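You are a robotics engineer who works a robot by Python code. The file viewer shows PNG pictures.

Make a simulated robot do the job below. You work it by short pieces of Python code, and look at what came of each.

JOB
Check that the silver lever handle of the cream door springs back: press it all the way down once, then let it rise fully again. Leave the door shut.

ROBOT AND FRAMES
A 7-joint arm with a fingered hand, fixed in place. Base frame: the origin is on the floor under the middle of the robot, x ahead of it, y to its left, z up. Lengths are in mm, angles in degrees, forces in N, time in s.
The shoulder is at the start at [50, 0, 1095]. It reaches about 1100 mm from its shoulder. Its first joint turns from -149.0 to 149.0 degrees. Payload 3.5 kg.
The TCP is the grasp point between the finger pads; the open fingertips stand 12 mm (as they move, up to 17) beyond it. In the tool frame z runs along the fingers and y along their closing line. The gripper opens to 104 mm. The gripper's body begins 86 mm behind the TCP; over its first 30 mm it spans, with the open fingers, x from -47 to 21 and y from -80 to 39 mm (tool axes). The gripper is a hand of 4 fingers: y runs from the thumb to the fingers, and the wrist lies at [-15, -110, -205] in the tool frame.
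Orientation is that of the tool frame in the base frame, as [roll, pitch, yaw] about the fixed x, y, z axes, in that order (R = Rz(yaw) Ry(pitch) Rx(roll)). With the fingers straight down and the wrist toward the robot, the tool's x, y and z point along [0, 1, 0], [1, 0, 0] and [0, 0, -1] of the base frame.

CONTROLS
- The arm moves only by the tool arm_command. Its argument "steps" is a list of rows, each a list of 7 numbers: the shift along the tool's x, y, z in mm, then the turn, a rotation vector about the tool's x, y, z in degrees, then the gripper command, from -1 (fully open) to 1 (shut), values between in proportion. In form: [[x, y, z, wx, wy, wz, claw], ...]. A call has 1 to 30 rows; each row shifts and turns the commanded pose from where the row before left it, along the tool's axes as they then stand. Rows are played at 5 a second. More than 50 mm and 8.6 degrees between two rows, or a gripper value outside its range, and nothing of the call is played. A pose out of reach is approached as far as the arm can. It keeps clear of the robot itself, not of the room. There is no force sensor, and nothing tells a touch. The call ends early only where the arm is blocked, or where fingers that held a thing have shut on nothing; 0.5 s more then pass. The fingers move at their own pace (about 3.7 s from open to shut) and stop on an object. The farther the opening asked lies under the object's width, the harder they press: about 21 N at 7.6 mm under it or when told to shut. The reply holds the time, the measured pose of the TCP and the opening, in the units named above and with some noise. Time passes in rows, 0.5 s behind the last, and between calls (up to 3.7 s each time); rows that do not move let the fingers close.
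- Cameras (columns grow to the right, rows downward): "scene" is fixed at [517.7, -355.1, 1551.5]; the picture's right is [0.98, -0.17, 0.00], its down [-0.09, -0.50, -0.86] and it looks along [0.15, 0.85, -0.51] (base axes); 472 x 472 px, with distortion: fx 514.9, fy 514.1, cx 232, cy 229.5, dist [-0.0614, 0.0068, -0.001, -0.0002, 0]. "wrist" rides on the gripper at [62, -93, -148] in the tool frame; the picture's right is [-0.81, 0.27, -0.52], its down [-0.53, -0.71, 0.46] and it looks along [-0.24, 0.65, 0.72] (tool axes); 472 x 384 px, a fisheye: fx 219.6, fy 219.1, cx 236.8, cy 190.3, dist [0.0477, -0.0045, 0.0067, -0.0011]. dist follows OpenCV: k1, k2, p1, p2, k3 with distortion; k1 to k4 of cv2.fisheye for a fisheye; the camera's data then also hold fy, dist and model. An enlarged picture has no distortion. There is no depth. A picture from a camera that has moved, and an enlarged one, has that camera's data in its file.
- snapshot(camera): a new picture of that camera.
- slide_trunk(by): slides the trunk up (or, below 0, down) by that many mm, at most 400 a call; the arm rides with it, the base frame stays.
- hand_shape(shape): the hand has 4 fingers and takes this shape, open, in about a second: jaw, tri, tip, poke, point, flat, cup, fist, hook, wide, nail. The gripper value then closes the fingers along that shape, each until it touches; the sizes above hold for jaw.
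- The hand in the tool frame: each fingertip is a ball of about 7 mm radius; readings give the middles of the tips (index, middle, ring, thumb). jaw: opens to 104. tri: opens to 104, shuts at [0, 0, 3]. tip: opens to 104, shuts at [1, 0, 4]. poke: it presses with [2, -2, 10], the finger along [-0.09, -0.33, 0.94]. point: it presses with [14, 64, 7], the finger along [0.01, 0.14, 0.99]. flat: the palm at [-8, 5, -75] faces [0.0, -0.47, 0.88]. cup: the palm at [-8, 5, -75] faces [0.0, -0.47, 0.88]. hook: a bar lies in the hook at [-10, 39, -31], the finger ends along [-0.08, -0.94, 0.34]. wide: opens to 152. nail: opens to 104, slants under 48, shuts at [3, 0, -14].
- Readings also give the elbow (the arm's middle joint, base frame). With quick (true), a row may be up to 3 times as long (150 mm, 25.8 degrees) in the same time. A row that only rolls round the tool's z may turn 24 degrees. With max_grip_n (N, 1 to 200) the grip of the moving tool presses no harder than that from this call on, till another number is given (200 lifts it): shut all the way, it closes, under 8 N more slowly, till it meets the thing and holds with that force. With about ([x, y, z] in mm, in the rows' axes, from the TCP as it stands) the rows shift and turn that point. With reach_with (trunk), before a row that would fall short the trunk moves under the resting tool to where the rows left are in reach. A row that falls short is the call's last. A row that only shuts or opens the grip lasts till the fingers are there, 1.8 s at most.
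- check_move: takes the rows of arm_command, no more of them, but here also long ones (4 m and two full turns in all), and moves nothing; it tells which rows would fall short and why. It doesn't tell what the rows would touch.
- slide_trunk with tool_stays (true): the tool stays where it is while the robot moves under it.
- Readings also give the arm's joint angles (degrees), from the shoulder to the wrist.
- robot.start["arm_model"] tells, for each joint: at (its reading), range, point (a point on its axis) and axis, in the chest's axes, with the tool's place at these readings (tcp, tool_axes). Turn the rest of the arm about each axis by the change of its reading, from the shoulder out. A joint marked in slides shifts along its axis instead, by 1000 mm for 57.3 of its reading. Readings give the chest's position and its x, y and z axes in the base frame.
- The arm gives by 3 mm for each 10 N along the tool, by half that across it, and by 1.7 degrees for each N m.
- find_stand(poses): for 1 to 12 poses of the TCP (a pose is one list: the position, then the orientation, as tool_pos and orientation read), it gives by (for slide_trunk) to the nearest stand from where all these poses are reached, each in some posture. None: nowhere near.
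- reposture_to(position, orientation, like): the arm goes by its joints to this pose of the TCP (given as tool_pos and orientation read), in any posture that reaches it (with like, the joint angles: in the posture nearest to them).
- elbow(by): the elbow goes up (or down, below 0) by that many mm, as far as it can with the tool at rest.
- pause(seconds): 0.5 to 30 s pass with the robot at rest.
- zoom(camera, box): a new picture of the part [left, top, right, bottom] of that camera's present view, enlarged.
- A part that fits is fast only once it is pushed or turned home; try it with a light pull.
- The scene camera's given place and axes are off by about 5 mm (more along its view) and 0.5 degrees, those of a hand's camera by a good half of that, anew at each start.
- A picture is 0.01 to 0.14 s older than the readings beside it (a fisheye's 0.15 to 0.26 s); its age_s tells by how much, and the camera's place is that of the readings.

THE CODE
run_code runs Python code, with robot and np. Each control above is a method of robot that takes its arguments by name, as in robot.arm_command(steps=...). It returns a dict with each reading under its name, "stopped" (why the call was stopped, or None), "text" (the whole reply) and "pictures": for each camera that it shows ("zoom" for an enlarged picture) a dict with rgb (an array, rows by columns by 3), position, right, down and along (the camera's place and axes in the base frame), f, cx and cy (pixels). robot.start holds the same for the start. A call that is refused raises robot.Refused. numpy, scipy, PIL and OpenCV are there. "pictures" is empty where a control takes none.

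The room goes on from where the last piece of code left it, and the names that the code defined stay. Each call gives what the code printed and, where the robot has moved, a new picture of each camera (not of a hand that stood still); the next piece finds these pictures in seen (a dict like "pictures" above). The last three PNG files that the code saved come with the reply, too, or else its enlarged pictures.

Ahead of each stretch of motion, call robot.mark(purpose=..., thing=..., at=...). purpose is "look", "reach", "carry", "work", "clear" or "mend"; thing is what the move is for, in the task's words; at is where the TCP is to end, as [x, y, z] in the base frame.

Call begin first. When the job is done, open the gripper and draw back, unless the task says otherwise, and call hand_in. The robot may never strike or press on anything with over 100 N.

Request:
begin()

```text
The code runs in /workdir/runs/start0.
clock: 0.0
tool_pos: [380.7, 283.3, 1159.4]
orientation: [180.0, 0.0, 90.0]
opening: 103.6
shape: jaw
fingertips: [[6.3, 57.9, 3.0], [-11.0, 59.1, 4.2], [-27.9, 58.8, 0.1], [-0.1, -59.4, 1.7]]
joint angles: [-50.3, 127.8, 1.1, 1.1, -28.1, -100.7, 38.3]
elbow: [221.3, 207.6, 1301.6]
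trunk travel left (down, up): [-580.0, 130.0]
chest position: [-1.1, 1.8, 1094.9]
chest axes: [[1.0, -0.0002, 0.0008], [0.0002, 1.0, -0.0008], [-0.0008, 0.0008, 1.0]]
at 0 s; pictures: scene, wrist
```

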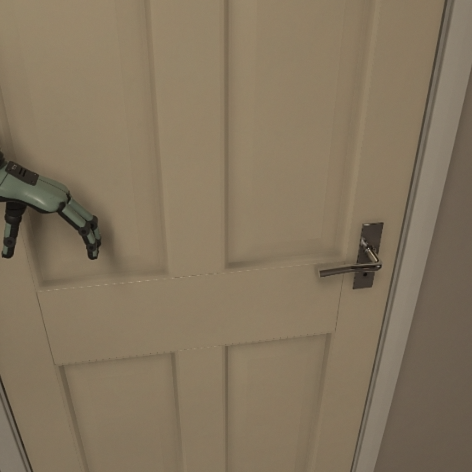

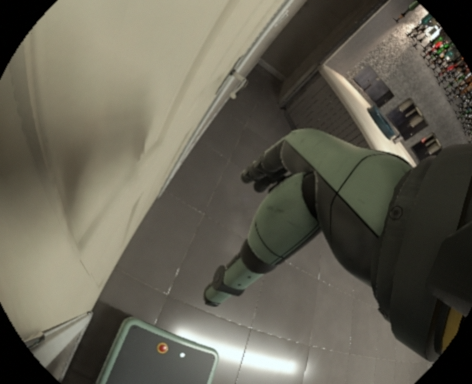

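```python
import json
s=robot.start
for k,v in s.items():
    if k!='pictures': print(k, v)
for c,p in s['pictures'].items():
    print(c,{k:v for k,v in p.items() if k!='rgb'})
z=robot.zoom(camera='scene',box=[300,205,410,315])
print({k:v for k,v in z['pictures']['zoom'].items() if k!='rgb'}, z['pictures']['zoom']['rgb'].shape)
z0=z['pictures']['zoom']
from PIL import Image
Image.fromarray(z0['rgb']).save('z0.png')
Image.fromarray(s['pictures']['scene']['rgb']).resize((1416,1416),Image.LANCZOS).save('sc0.png')
Image.fromarray(s['pictures']['wrist']['rgb']).resize((1416,1152),Image.LANCZOS).save('wr0.png')
```

```text
stopped None
text clock: 0.0
tool_pos: [380.7, 283.3, 1159.4]
orientation: [180.0, 0.0, 90.0]
opening: 103.6
shape: jaw
fingertips: [[6.3, 57.9, 3.0], [-11.0, 59.1, 4.2], [-27.9, 58.8, 0.1], [-0.1, -59.4, 1.7]]
joint angles: [-50.3, 127.8, 1.1, 1.1, -28.1, -100.7, 38.3]
elbow: [221.3, 207.6, 1301.6]
trunk travel left (down, up): [-580.0, 130.0]
chest position: [-1.1, 1.8, 1094.9]
chest axes: [[1.0, -0.0002, 0.0008], [0.0002, 1.0, -0.0008], [-0.0008, 0.0008, 1.0]]
clock 0.0
tool_pos [380.7, 283.3, 1159.4]
orientation [180.0, 0.0, 90.0]
opening 103.6
shape jaw
fingertips [[6.3, 57.9, 3.0], [-11.0, 59.1, 4.2], [-27.9, 58.8, 0.1], [-0.1, -59.4, 1.7]]
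joint angles [-50.3, 127.8, 1.1, 1.1, -28.1, -100.7, 38.3]
elbow [221.3, 207.6, 1301.6]
trunk travel left (down, up) [-580.0, 130.0]
chest position [-1.1, 1.8, 1094.9]
chest axes [[1.0, -0.0002, 0.0008], [0.0002, 1.0, -0.0008], [-0.0008, 0.0008, 1.0]]
arm_model {'at': [-50.31, 127.79, 1.15, 1.15, -28.11, -100.7, 38.25], 'range': [[-147.0, 147.0], [38.0, 138.0], [0.0, 14.0], [0.0, 14.0], [-164.0, 164.0], [-115.0, 115.0], [-172.0, 172.0]], 'point': [[50.7, -0.8, -129.4], [50.8, -0.9, 0.6], [202.4, 181.4, 184.5], [222.6, 205.8, 209.0], [222.6, 205.8, 209.0], [273.2, 266.5, 270.3], [312.2, 266.6, 218.4]], 'axis': [[-0.0008, 0.0008, -1.0], [0.7695, -0.6386, -0.0011], [0.5052, 0.6076, 0.6129], [0.5052, 0.6076, 0.6129], [0.5052, 0.6076, 0.6129], [0.4947, -0.7858, 0.3713], [0.6011, 0.0007, -0.7992]], 'slides': [False, False, True, True, False, False, False], 'tcp': [383.4, 281.7, 65.0], 'tool_axes': [[0.0002, 1.0, 0.001], [1.0, -0.0002, -0.001], [-0.001, 0.001, -1.0]]}
scene {'position': array([ 517.7, -355.1, 1551.5]), 'right': array([ 0.9849, -0.1731,  0.    ]), 'down': array([-0.0883, -0.5026, -0.86  ]), 'along': array([ 0.1488,  0.847 , -0.5103]), 'f': 514.9, 'cx': 232.0, 'cy': 229.5, 'fy': 514.1, 'dist': array([-0.0614,  0.0068, -0.001 , -0.0002,  0.    ]), 'model': 'radial', 'age_s': 0.067}
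wrist {'position': array([ 288.1,  344.9, 1305.4]), 'right': array([ 0.2743, -0.8101,  0.5181]), 'down': array([-0.7125, -0.5331, -0.4562]), 'along': array([ 0.6458, -0.244 , -0.7235]), 'f': 219.6, 'cx': 236.8, 'cy': 190.3, 'fy': 219.1, 'dist': array([ 0.0477, -0.0045,  0.0067, -0.0011]), 'model': 'fisheye', 'age_s': 0.22}
{'position': array([ 517.7, -355.1, 1551.5]), 'right': array([ 0.9849, -0.1731,  0.    ]), 'down': array([-0.0883, -0.5026, -0.86  ]), 'along': array([ 0.1488,  0.847 , -0.5103]), 'f': 2176.8, 'cx': -287.9, 'cy': 105.1, 'age_s': 0.067} (472, 472, 3)
at 0 s; pictures: z0.png, sc0.png, wr0.png
```

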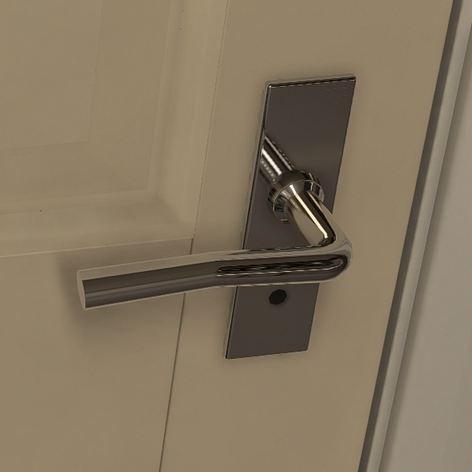

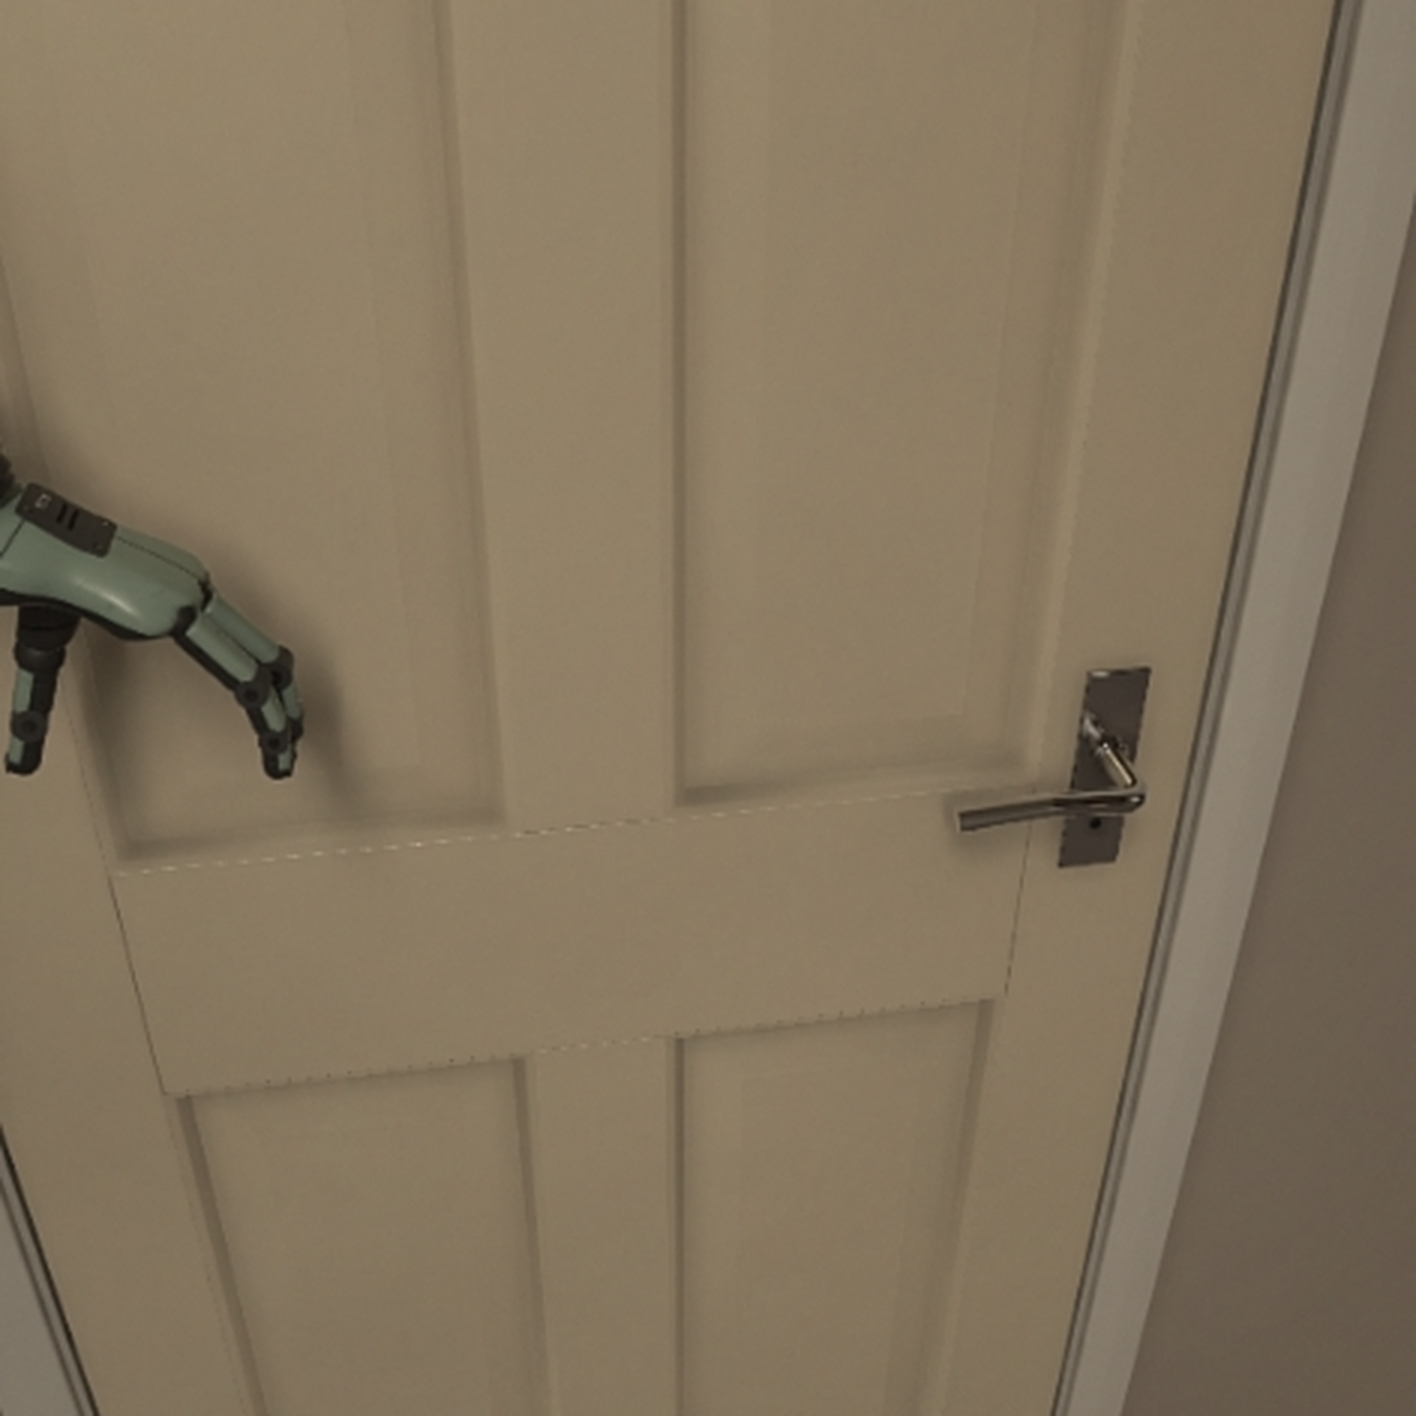

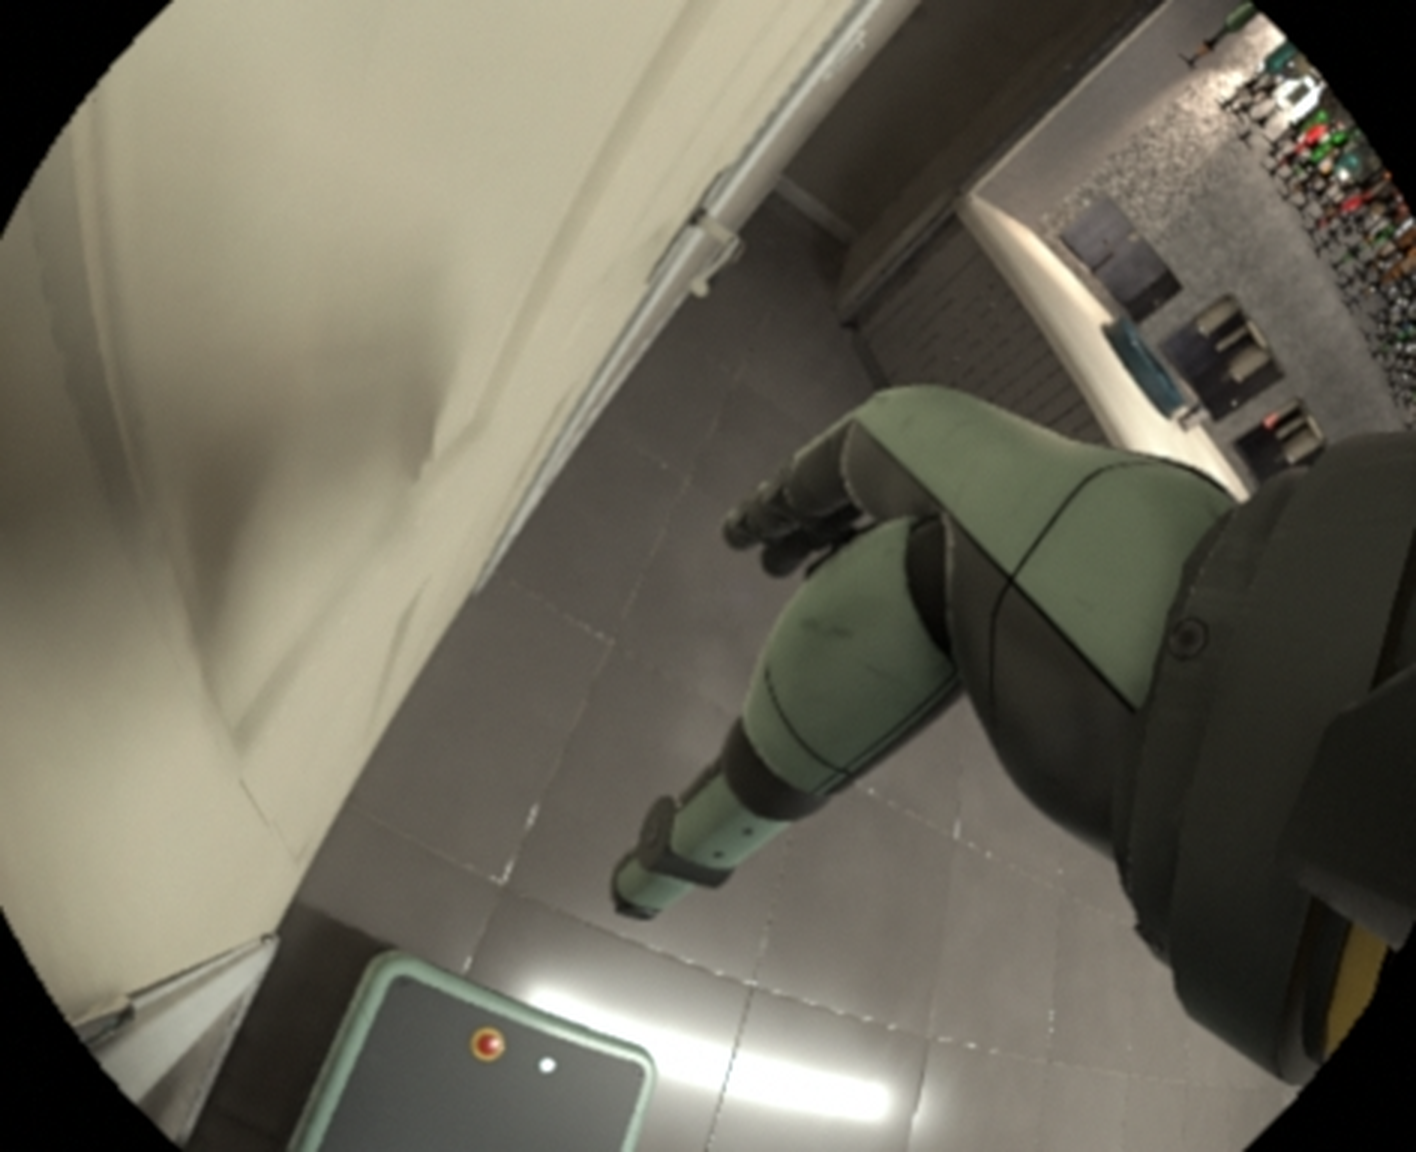

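```python
import cv2
from scipy.spatial.transform import Rotation as Rot
def ray(p,u,v):
    f=p['f'];fy=p.get('fy',f)
    K=np.array([[f,0,p['cx']],[0,fy,p['cy']],[0,0,1.]])
    pt=np.array([[[u,v]]],float)
    m=p.get('model')
    if m=='fisheye': x,y=cv2.fisheye.undistortPoints(pt,K,np.array(p['dist']))[0,0]
    elif m=='radial': x,y=cv2.undistortPoints(pt,K,np.array(p['dist']))[0,0]
    else: x,y=(u-p['cx'])/f,(v-p['cy'])/fy
    d=np.array(p['right'])*x+np.array(p['down'])*y+np.array(p['along'])
    return np.array(p['position'],float),d/np.linalg.norm(d)
def proj(p,X):
    X=np.atleast_2d(np.array(X,float))-np.array(p['position'])
    C=np.stack([X@p['right'],X@p['down'],X@p['along']],1)
    f=p['f'];fy=p.get('fy',f)
    K=np.array([[f,0,p['cx']],[0,fy,p['cy']],[0,0,1.]])
    m=p.get('model')
    if m=='fisheye': return cv2.fisheye.projectPoints(C[None],np.zeros(3),np.zeros(3),K,np.array(p['dist']))[0][0]
    return cv2.projectPoints(C,np.zeros(3),np.zeros(3),K,np.array(p['dist']) if m=='radial' else None)[0][:,0]
def tri(rays):
    A=np.zeros((3,3));b=np.zeros(3)
    for o,d in rays:
        M=np.eye(3)-np.outer(d,d);A+=M;b+=M@o
    X=np.linalg.solve(A,b)
    return X,[float(np.linalg.norm(np.cross(X-o,d))) for o,d in rays]
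def save(p,name,k=2):
    im=Image.fromarray(p['rgb']);im.resize((im.width*k,im.height*k),Image.LANCZOS).save(name)
sc0=s['pictures']['scene'];wr0=s['pictures']['wrist']
zw0=robot.zoom(camera='wrist',box=[200,45,270,115])['pictures']['zoom']
print({k:v for k,v in zw0.items() if k!='rgb'},zw0['rgb'].shape)
save(zw0,'zw0.png')
zs0=robot.zoom(camera='scene',box=[310,215,390,295])['pictures']['zoom']
save(zs0,'zs0.png')
zw1=robot.zoom(camera='wrist',box=[10,150,210,350])['pictures']['zoom']
save(zw1,'zw1.png')
```

```text
{'position': array([ 288.1,  344.9, 1305.4]), 'right': array([ 0.2743, -0.8101,  0.5181]), 'down': array([-0.7125, -0.5331, -0.4562]), 'along': array([ 0.6458, -0.244 , -0.7235]), 'f': 1144.2, 'cx': 246.8, 'cy': 878.6, 'age_s': 0.22} (472, 472, 3)
at 0 s; pictures: zw0.png, zs0.png, zw1.png
```

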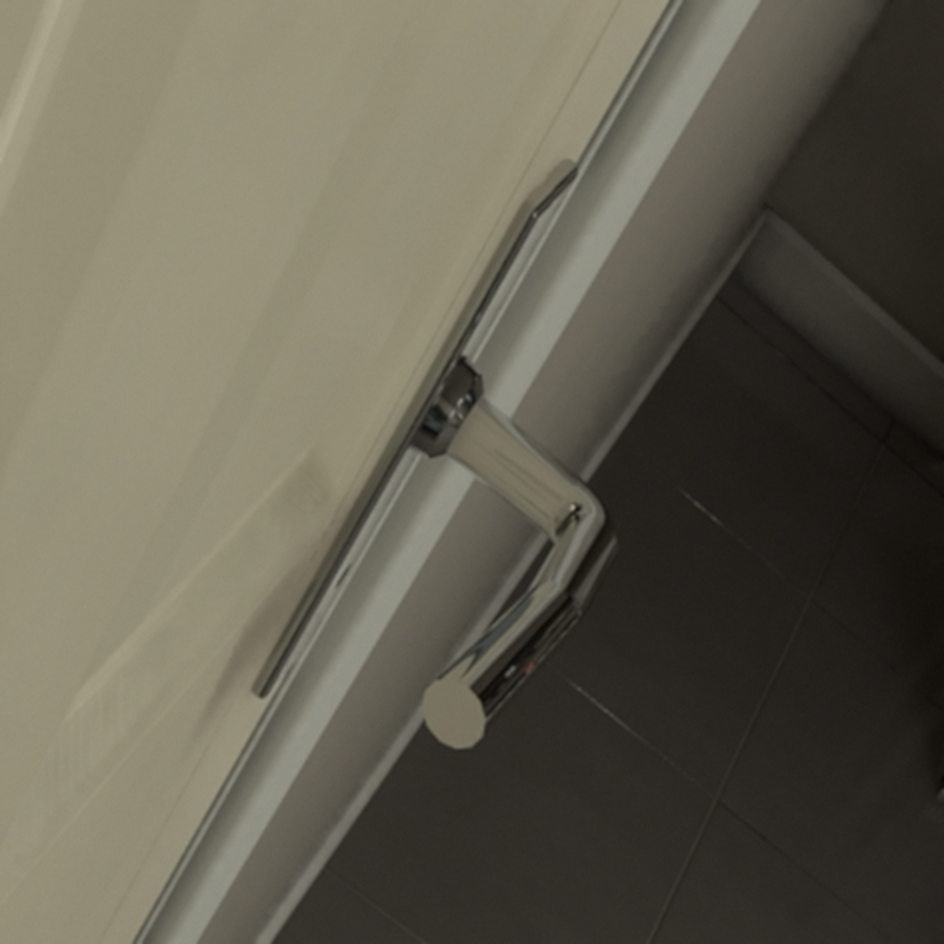

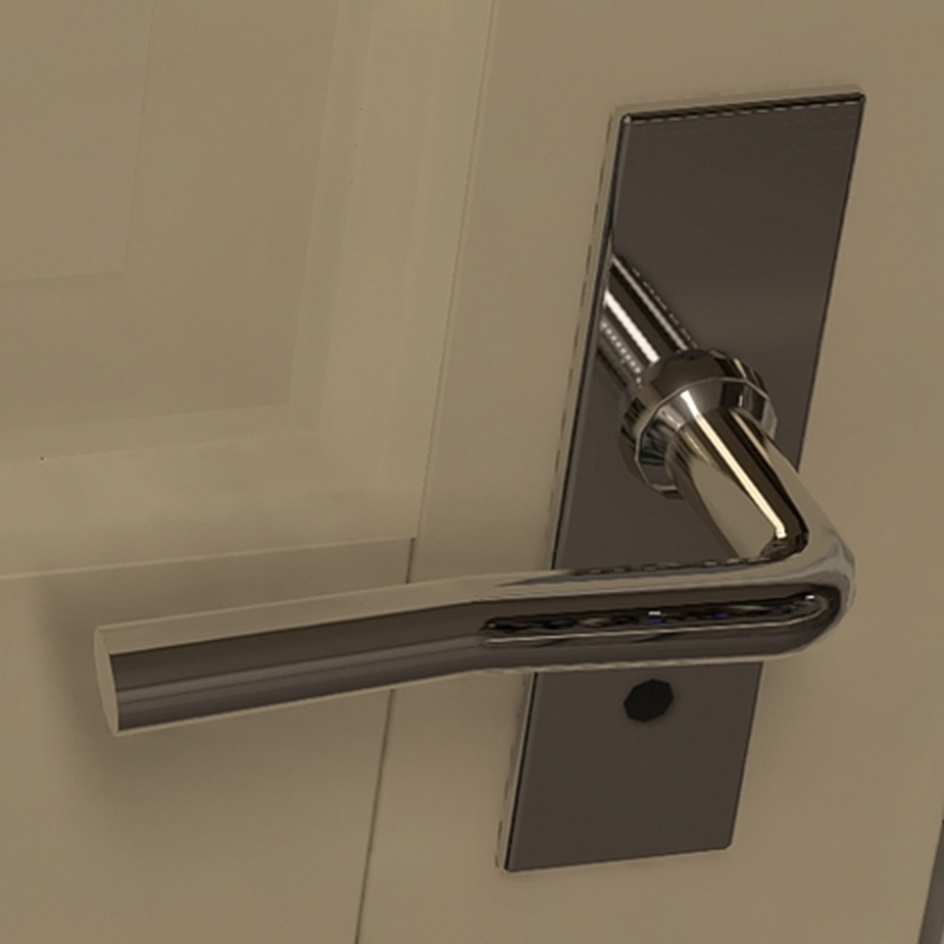

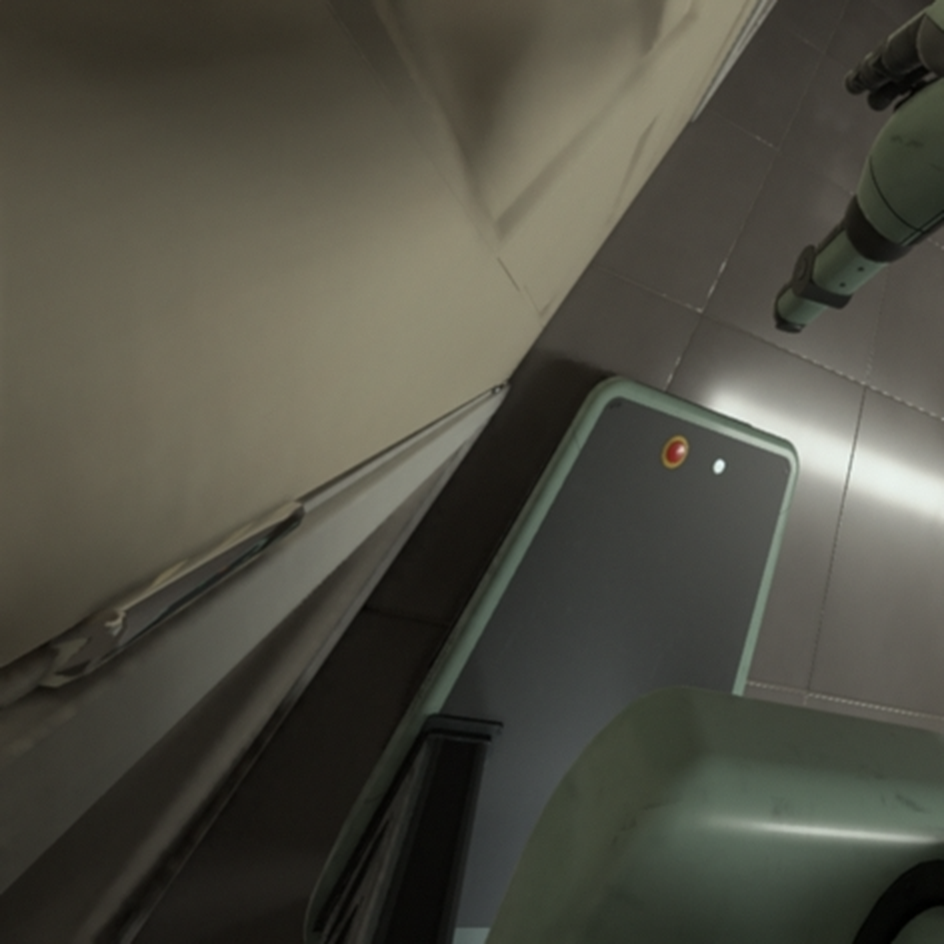

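```python
def r2(p,u,v,k=2): return ray(p,(u+.5)/k-.5,(v+.5)/k-.5)
pts={'tip':((106,681),(454,714)),
'plateTL':((625,118),(534,216)),
'plateTR':((864,96),(577,173)),
'plateBL':((507,871),(265,697)),
'collar':((706,438),(455,415)),
'kink':((478,625),(556,597)),
'elbow':((808,590),(584,525)),
}
P={}
for k,(a,b) in pts.items():
    P[k],e=tri([r2(zs0,*a),r2(zw0,*b)]);print(k,P[k].round(1),np.round(e,1))
# door direction from horizontal rail lines in scene
def hline(p,a,b,k):
    n=np.cross(r2(p,*a,k)[1],r2(p,*b,k)[1]);d=np.cross(n,[0,0,1]);d/=np.linalg.norm(d);return d*np.sign(d[0])
for a,b in [((112,875),(1032,785)),((165,1096),(1005,996))]:
    d=hline(sc0,a,b,3);print(d,np.degrees(np.arctan2(d[1],d[0])))
# door bottom on the floor from wrist
def onz(r,z): o,d=r;return o+d*(z-o[2])/d[2]
for uv in [(510,380),(692,122)]:
    print(onz(r2(zw1,*uv),8))
for uv in [(272,943),(765,207)]:
    print(onz(r2(zw0,*uv),0))
# fingertips check
def TR(r): return np.array(r['tool_pos']),Rot.from_euler('xyz',r['orientation'],degrees=True).as_matrix()
t,R=TR(s)
F=t+np.array(s['fingertips'])@R.T
print(proj(sc0,F)*3+1,proj(wr0,F)*3+1)
```

```text
tip [ 799.1  350.5 1024.4] [3.4 3.4]
plateTL [ 892.5  398.  1085.4] [2.4 2.4]
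plateTR [ 931.8  397.7 1085.4] [2.3 2.3]
plateBL [891.9 396.9 942.1] [4.1 4.1]
collar [ 912.1  392.3 1028.4] [3.3 3.3]
kink [ 855.6  345.3 1033.1] [4.9 4.9]
elbow [ 911.   350.2 1028.1] [3.5 3.5]
[ 0.99998514 -0.00545135 -0.        ] -0.31234084391580086
[ 0.99999807 -0.00196656 -0.        ] -0.11267576652851789
[215.75354913 399.80329216   8.        ]
[1004.87333157  396.50616597    8.        ]
[2151.78287815  397.02990634    0.        ]
[4581.44784875  423.83801089    0.        ]
[[300.82008982 736.86969456]
 [302.13902934 758.24277176]
 [298.71982163 770.7058751 ]
 [ 45.18134948 764.58536913]] [[738.15911372 542.51738291]
 [777.5896358  569.38197902]
 [822.55897465 590.67651538]
 [637.24742673 897.05021456]]
at 0 s; pictures: none, as the robot has not moved
```

```python
from PIL import ImageDraw
def over(p,X,name,k=2,rad=None):
    im=Image.fromarray(p['rgb']);im=im.resize((im.width*k,im.height*k),Image.LANCZOS);d=ImageDraw.Draw(im)
    X=np.atleast_2d(X)
    for x,(u,v) in zip(X,(proj(p,X)+.5)*k-.5):
        r=3 if rad is None else rad*p['f']*k/((x-p['position'])@p['along'])
        d.ellipse([u-r,v-r,u+r,v+r],outline=(255,0,0))
    im.save(name)
zsf=robot.zoom(camera='scene',box=[0,160,110,270])['pictures']['zoom']
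zwf=robot.zoom(camera='wrist',box=[170,150,330,310])['pictures']['zoom']
over(zsf,F,'a.png',rad=7);over(zwf,F,'b.png',rad=7)
print((proj(zsf,F)+.5)*2-.5,(proj(zwf,F)+.5)*2-.5)
```

```text
[[858.95689005 728.03621711]
 [862.58297234 788.08115168]
 [852.84560129 823.12710016]
 [129.30343483 807.87820847]] [[433.39739127 173.78775044]
 [501.23912829 219.96320187]
 [579.57099507 256.81787894]
 [250.22758366 827.59684608]]
at 0 s; pictures: a.png, b.png
```

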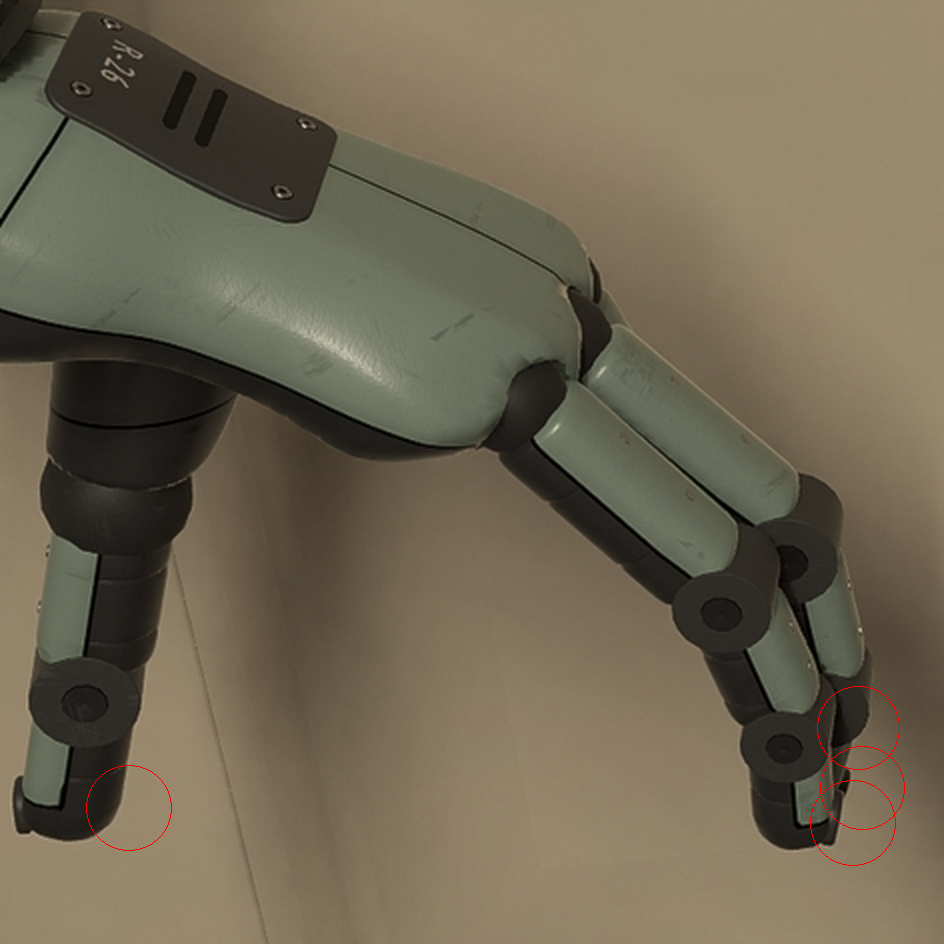

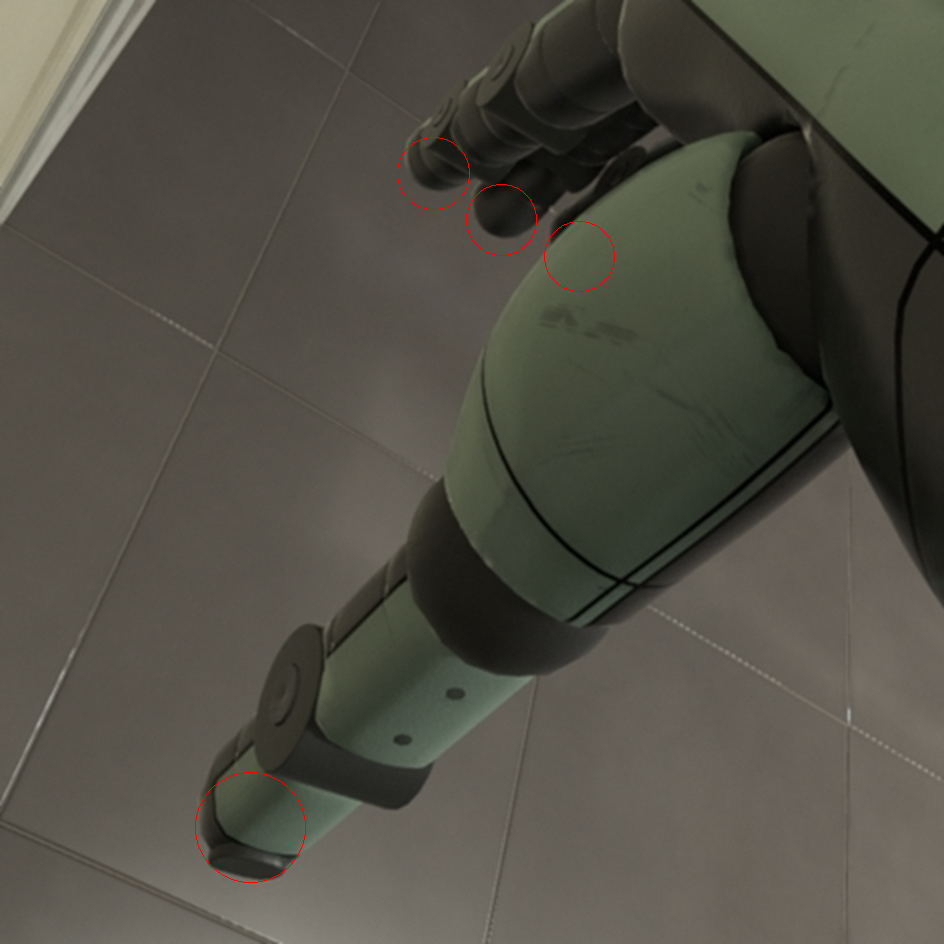

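```python
from scipy.spatial.transform import Slerp
f_t=np.array([0,.88,.47]);f_t/=np.linalg.norm(f_t);n_t=np.array([0,-f_t[2],f_t[1]])
Rflat=np.column_stack([[-1,0,0],[0,1,0],[0,0,-1]])@np.column_stack([[1,0,0],f_t,n_t]).T
def Rl(a): return Rot.from_rotvec(np.radians(a)*np.array([0,-1,0])).as_matrix()  # lever turning down
print(Rl(45)@[-1,0,0])
def eul(R): return Rot.from_matrix(R).as_euler('xyz',degrees=True)
def rows_of(poses,t0,R0,g=-1):
    out=[]
    for t,R in poses:
        out.append([*map(float,R0.T@(t-t0)),*map(float,np.degrees(Rot.from_matrix(R0.T@R).as_rotvec())),g]);t0,R0=t,R
    return out
def line(t0,R0,t1,R1,n,ease=True):
    sl=Slerp([0,1],Rot.from_matrix([R0,R1]))
    w=np.minimum(1,np.minimum(np.arange(1,n+1),np.arange(n,0,-1))/4.) if ease else np.ones(n)
    u=np.clip(np.cumsum(w)/w.sum(),0,1)
    return [(t0+(t1-t0)*a,sl(a).as_matrix()) for a in u]
piv=np.array([922,349,1026.]);c_t=np.array([-11,80,-35.])
R1=Rl(4)@Rflat
tc=piv+[-80,0,12]-R1@c_t
tpre=tc+[0,-40,35]
t0,R0=TR(s)
path=line(t0,R0,tpre,R1,16)
rows=rows_of(path,t0,R0)
print(np.round(rows,1))
print(tpre,eul(R1))
arc=[(tc,R1)]+[(piv+Rl(a)@(tc-piv),Rl(a)@R1) for a in range(10,70,10)]
print(robot.check_move(steps=rows_of(path+arc,t0,R0))['text'])
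import itertools
box=np.array(list(itertools.product([-47,49],[-52,113],[-129,-12]))+[[62,-93,-148]])
print([round((t+box@R.T)[:,1].max()) for t,R in path])
```

```text
[-0.70710678  0.         -0.70710678]
[[ -0.5   8.8   3.   -0.5   0.4  -1.7  -1. ]
 [ -1.7  17.4   6.1  -1.    0.7  -3.4  -1. ]
 [ -4.1  25.8   9.6  -1.5   1.1  -5.1  -1. ]
 [ -8.8  33.4  13.5  -1.9   1.5  -6.8  -1. ]
 [-13.1  31.6  14.3  -1.9   1.5  -6.8  -1. ]
 [-17.1  29.3  15.   -1.9   1.5  -6.8  -1. ]
 [-20.8  26.5  15.4  -1.9   1.5  -6.8  -1. ]
 [-24.2  23.3  15.7  -1.9   1.5  -6.8  -1. ]
 [-27.1  19.7  15.8  -1.9   1.5  -6.8  -1. ]
 [-29.7  15.8  15.6  -1.9   1.5  -6.8  -1. ]
 [-31.7  11.6  15.3  -1.9   1.5  -6.8  -1. ]
 [-33.2   7.2  14.8  -1.9   1.5  -6.8  -1. ]
 [-34.2   2.7  14.1  -1.9   1.5  -6.8  -1. ]
 [-25.9  -1.4   9.9  -1.5   1.1  -5.1  -1. ]
 [-17.2  -2.7   6.2  -1.    0.7  -3.4  -1. ]
 [ -8.6  -1.9   3.   -0.5   0.4  -1.7  -1. ]]
[ 835.80939059  254.92276883 1003.83838185] [ 151.89373018    4.         -180.        ]
every row is in reach
fingertips at the last pose, as now bent (base frame): [[906.0, 347.0, 928.0], [913.0, 348.0, 943.0], [918.0, 346.0, 960.0], [957.0, 243.0, 910.0]]
[341, 340, 348, 357, 364, 370, 374, 377, 378, 377, 374, 369, 362, 356, 351, 349]
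at 0 s; pictures: scene, wrist
```

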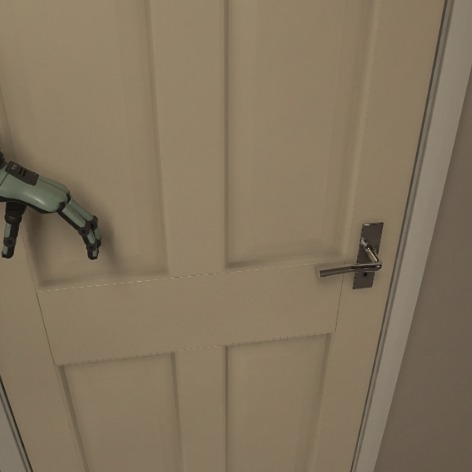

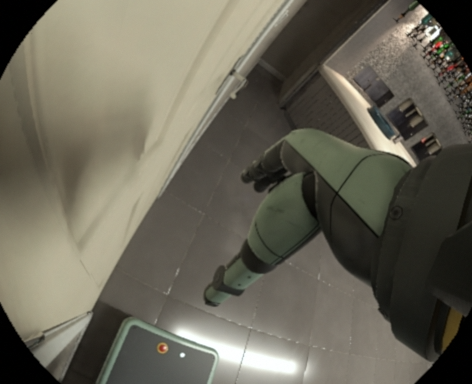

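```python
robot.mark(purpose='reach',thing='silver lever handle',at=[float(x) for x in tpre.round()])
r=robot.hand_shape(shape='flat');print(r['text'])
ft=np.array(r['fingertips'])
print('f',(ft-[-8,5,-75])@f_t,'n',(ft-[-8,5,-75])@n_t)
za=robot.zoom(camera='scene',box=[0,140,150,290])['pictures']['zoom'];save(za,'a.png')
```

```text
clock: 0.9
tool_pos: [380.6, 283.2, 1159.9]
orientation: [179.9, 0.1, 90.0]
opening: 0.0
shape: flat
fingertips: [[10.8, 91.9, -19.4], [-10.1, 104.9, -18.1], [-31.6, 95.3, -21.2], [48.0, 51.2, -43.4]]
joint angles: [-50.3, 127.8, 1.2, 1.2, -28.2, -100.8, 38.2]
elbow: [221.3, 209.4, 1302.9]
trunk travel left (down, up): [-580.0, 130.0]
chest position: [-1.1, 1.8, 1094.9]
chest axes: [[1.0, 0.0, 0.0008], [0.0, 1.0, -0.0008], [-0.0008, 0.0008, 1.0]]
f [102.84597269 114.92539276 104.99703364  55.63890542] n [8.10406699 3.12635559 4.91456282 6.10837158]
at 1 s; pictures: scene, wrist, a.png
```

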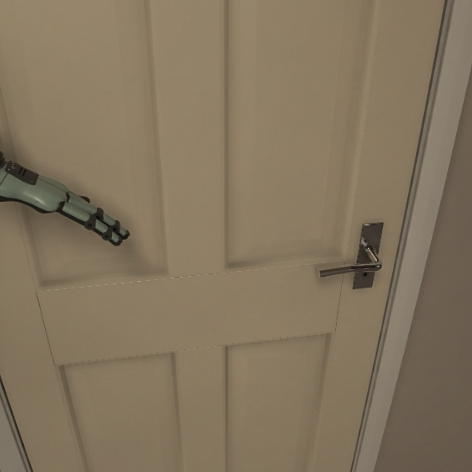

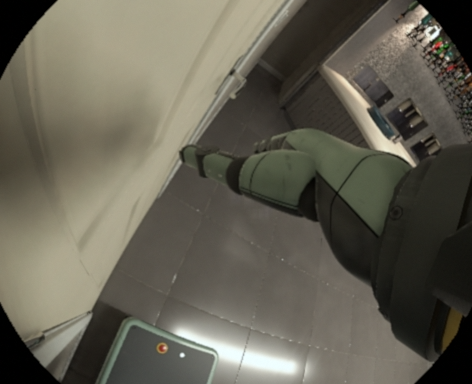

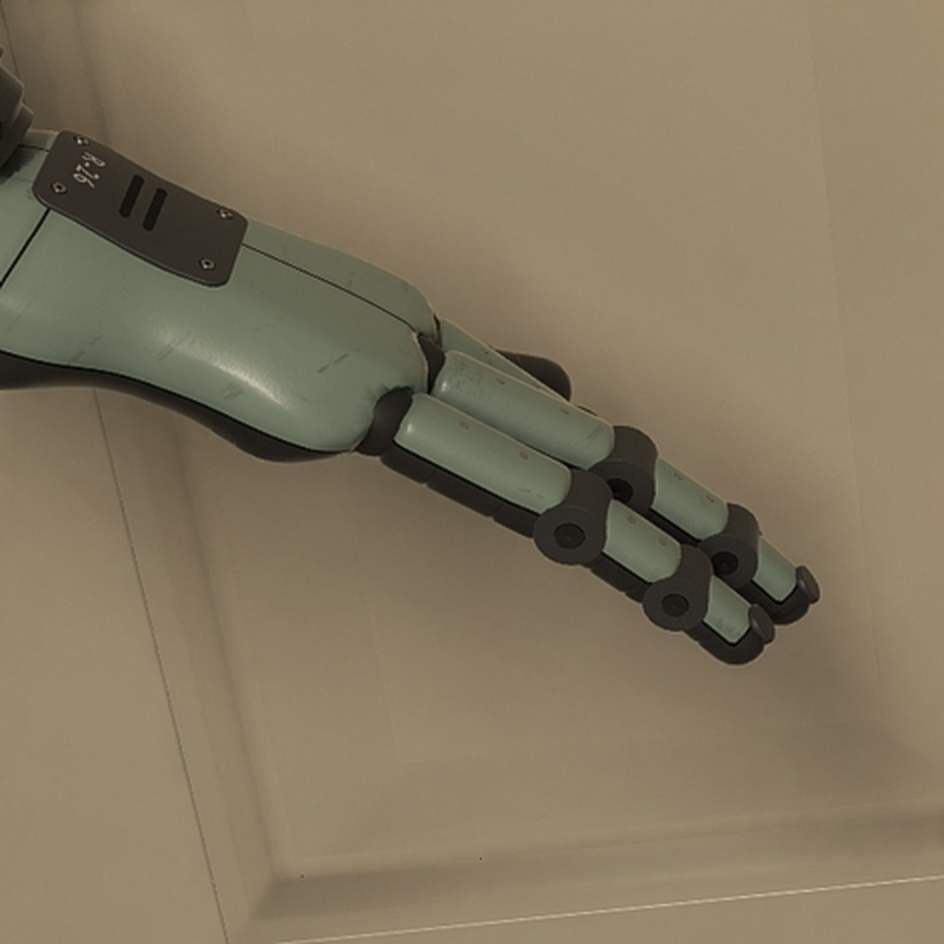

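```python
palm=np.array([0,5,-75.])
c_t=palm+88*f_t+12*n_t+[10,0,0]     # underside of the index finger
R1=Rl(2)@Rot.from_euler('x',10,degrees=True).as_matrix()@Rflat
print('finger dir',R1@f_t)
tc=piv+[-92,0,10]-R1@c_t
tpre=tc+[0,-25,35]
t0,R0=TR(s)
path=line(t0,R0,tpre,R1,16)
pts_h=np.vstack([ft,[[62,-93,-148]]])
print([round((t+pts_h@R.T)[:,1].max()) for t,R in path])
print((tpre+pts_h@R1.T).round())
arc=[(tc,R1)]+[(piv+Rl(a)@(tc-piv),Rl(a)@R1) for a in range(10,70,10)]
ck=robot.check_move(steps=rows_of(path+arc,t0,R0))['text'];print(ck)
if 'every row is in reach' in ck and max((t+pts_h@R.T)[:,1].max() for t,R in path)<372:
    robot.mark(purpose='reach',thing='silver lever handle',at=[float(x) for x in tpre.round()])
    r=robot.arm_command(steps=rows_of(path,t0,R0));print(r['text']);print(tpre,eul(R1))
    cmd=(tpre,R1)
```

```text
finger dir [-0.00606023  0.98480775  0.1735424 ]
[341, 334, 336, 338, 338, 338, 336, 341, 344, 346, 349, 351, 351, 351, 350, 349]
[[ 829.  338. 1077.]
 [ 850.  349. 1085.]
 [ 871.  340. 1082.]
 [ 792.  291. 1070.]
 [ 778.  113. 1063.]]
every row is in reach
fingertips at the last pose, as now bent (base frame): [[863.0, 362.0, 953.0], [867.0, 373.0, 976.0], [879.0, 363.0, 993.0], [849.0, 315.0, 918.0]]
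clock: 5.3
tool_pos: [843.0, 277.1, 1004.5]
orientation: [142.1, 2.0, 179.8]
opening: 96.2
shape: flat
fingertips: [[11.8, 96.6, -25.5], [-9.4, 106.3, -20.0], [-33.0, 96.2, -23.8], [41.2, 56.1, -46.3]]
joint angles: [-4.5, 90.4, 11.7, 11.7, 74.9, -85.1, -90.4]
elbow: [758.7, 56.7, 1097.1]
joints allow a turn about the tool's z of: [210.0, -30.0]
trunk travel left (down, up): [-580.0, 130.0]
chest position: [0.2, 0.0, 1094.7]
chest axes: [[1.0, 0.0, 0.0], [0.0, 1.0, -0.0006], [0.0, 0.0006, 1.0]]
[ 842.28205952  277.602951   1005.8249161 ] [141.89373018   2.         180.        ]
at 5 s; pictures: scene, wrist
```

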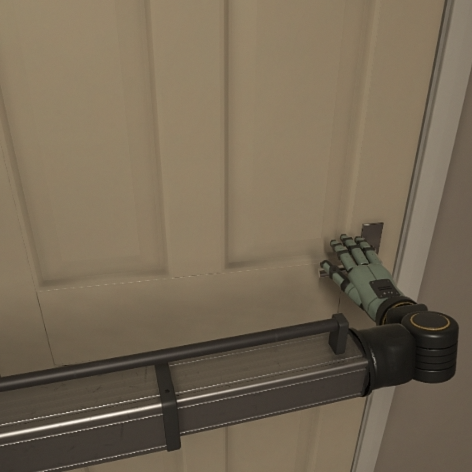

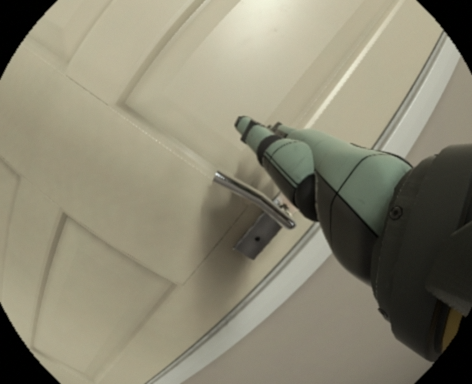

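```python
wr1=seen['wrist'];sc1=seen['scene'];r1=r
zw2=robot.zoom(camera='wrist',box=[180,105,340,265])['pictures']['zoom']
zs2=robot.zoom(camera='scene',box=[305,210,405,310])['pictures']['zoom']
t,R=TR(r);F1=t+np.array(r['fingertips'])@R.T;print(F1.round(1))
PP=np.array(list(P.values()))+[10,0,-2]
over(zw2,np.vstack([F1,PP]),'a.png');over(zs2,F1,'b.png',rad=7)
print((proj(zs2,F1)+.5)*2-.5)
zw3=robot.zoom(camera='wrist',box=[205,163,305,263])['pictures']['zoom'];save(zw3,'c.png')
```

```text
[[ 828.6  337.7 1083.5]
 [ 849.8  348.7 1085.9]
 [ 873.5  338.3 1083.5]
 [ 799.4  293.1 1074. ]]
[[344.12028301 331.81575918]
 [433.90043021 278.93314977]
 [575.82537678 307.5842556 ]
 [268.92917127 528.79566318]]
at 5 s; pictures: a.png, b.png, c.png
```

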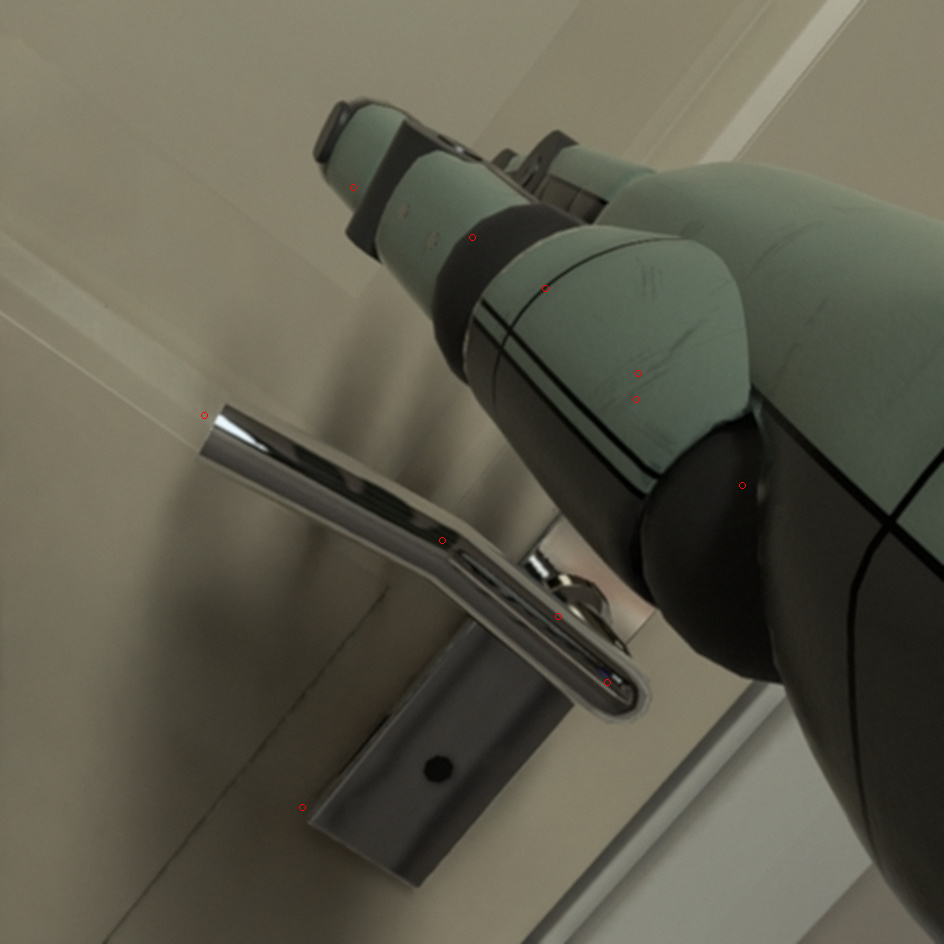

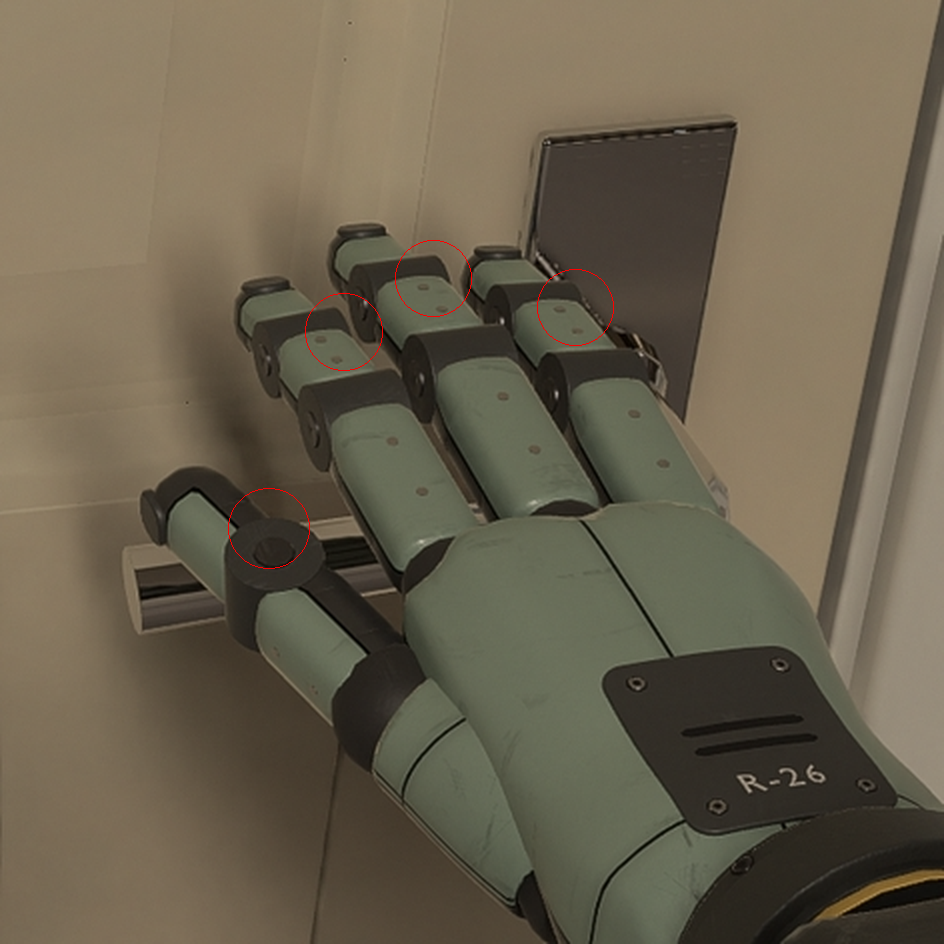

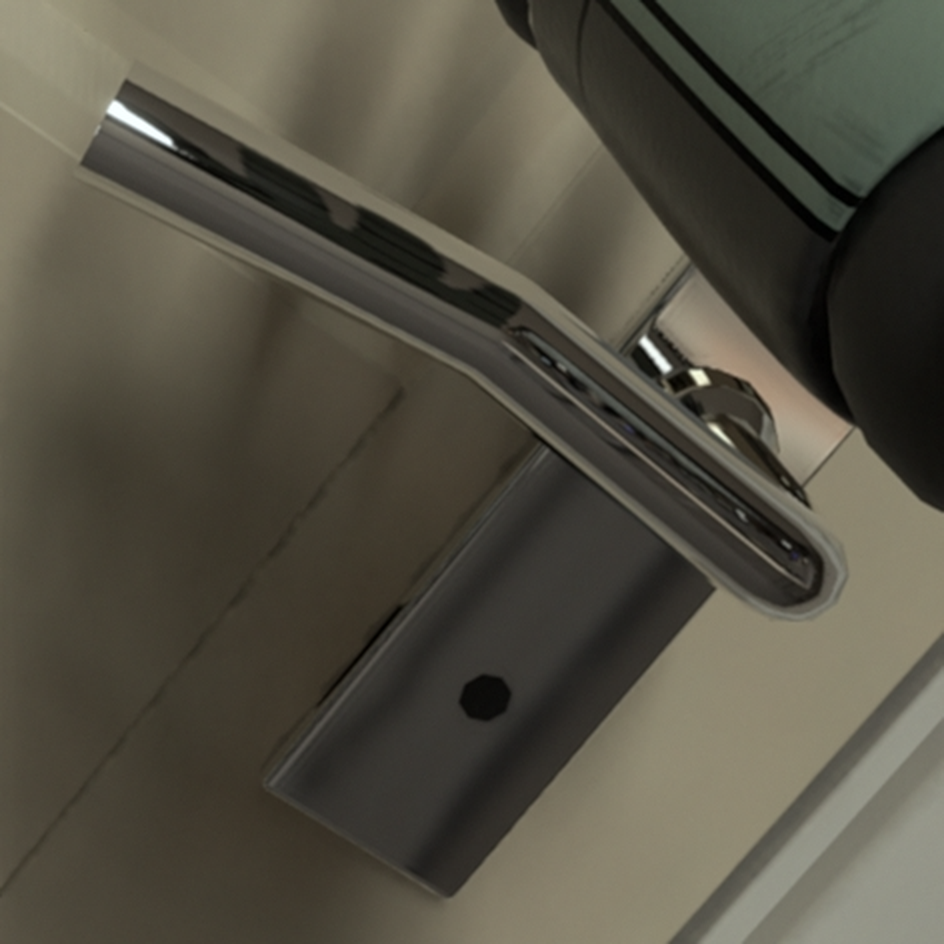

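```python
q=robot.snapshot(camera='wrist');print(q['text'])
from scipy.optimize import least_squares
t0,R0=TR(s);t1,R1m=TR(r1)
ftn=np.array(q.get('fingertips',r1['fingertips']))
F1=t1+ftn@R1m.T
def corr(p,e):
    B=np.column_stack([p['right'],p['down'],p['along']])
    B2=B@Rot.from_rotvec(np.radians(e[3:6])).as_matrix()
    q=dict(p);q.update(position=p['position']+B@e[:3],right=B2[:,0],down=B2[:,1],along=B2[:,2]);return q
obs=[]
for k,(a,b) in pts.items():
    w=3 if k in('collar','kink','elbow') else 1
    obs+=[(k,zs0,0,a,4*w),(k,zw0,1,b,4*w)]
obs+=[('tip',zw3,1,(106,117),7),('plateBL',zw3,1,(268,787),6),('plateBR',zw3,1,(450,899),6),('plateBR',zs0,0,(729,849),4),
('key',zw3,1,(485,698),6),('key',zs0,0,(648,700),4),('kink',zw3,1,(493,326),14),('elbow',zw3,1,(795,568),14)]
known=[(F[3],zsf,0,(76,797),8),(F[2],zsf,0,(793,808),8),(F[0],zwf,1,(438,158),7),(F[1],zwf,1,(505,205),7),
(F1[0],zs2,0,(272,317),9),(F1[1],zs2,0,(366,263),9),(F1[2],zs2,0,(501,287),9)]
names=sorted({o[0] for o in obs})
x0=np.r_[np.zeros(12),np.concatenate([P.get(n,np.array([920,398,960.])) for n in names])]
def res(x):
    E=[x[:6],x[6:12]];X=dict(zip(names,x[12:].reshape(-1,3)));o=[]
    for n,p,c,uv,sg in obs: o+=list(((proj(corr(p,E[c]),X[n])[0]+.5)*2-.5-uv)/sg)
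    for Y,p,c,uv,sg in known: o+=list(((proj(corr(p,E[c]),Y)[0]+.5)*2-.5-uv)/sg)
    return np.r_[o,E[0]/[4,4,7,.4,.4,.4],E[1]/[2.5,2.5,3.5,.25,.25,.25]]
so=least_squares(res,x0);Es,Ew=so.x[:6],so.x[6:12];X=dict(zip(names,so.x[12:].reshape(-1,3)))
print(Es.round(2),Ew.round(2),so.fun.round(1))
for n in names: print(n,X[n].round(1))
```

```text
taken
[ 2.9   1.99 -4.41  0.02  0.58 -0.04] [-1.91  2.74 -1.63 -0.2   0.09  0.18] [ 0.2 -0.6  0.4 -0.  -0.   0.1  0.  -0.2 -0.1  0.3  0.1 -0.4  0.3 -0.4
 -0.   0.5  0.  -0.1 -0.   0.1 -0.2 -0.6 -0.1  0.9  0.2 -0.3  0.3  0.1
 -0.9  0.5 -0.4 -0.   0.1  0.1 -0.1 -0.  -0.1 -0.1  0.1  0.   0.3  0.2
 -0.4  0.1 -0.6 -0.2  0.3  0.3  0.4 -0.3  0.5 -0.4  0.   0.6 -0.5  0.8
  0.1  1.3  0.7  0.5 -0.6  0.   1.5 -0.1 -0.8  1.1 -0.5 -0.8  0.3  0.7]
collar [ 928.   392.4 1020.9]
elbow [ 925.9  348.4 1021.7]
key [926.9 394.8 967.1]
kink [ 868.6  344.  1025.8]
plateBL [908.  397.5 932.3]
plateBR [946.2 394.6 933.8]
plateTL [ 908.   398.1 1079.2]
plateTR [ 947.8  397.6 1079.5]
tip [ 812.4  349.8 1017.2]
at 5 s; pictures: none, as the robot has not moved
```

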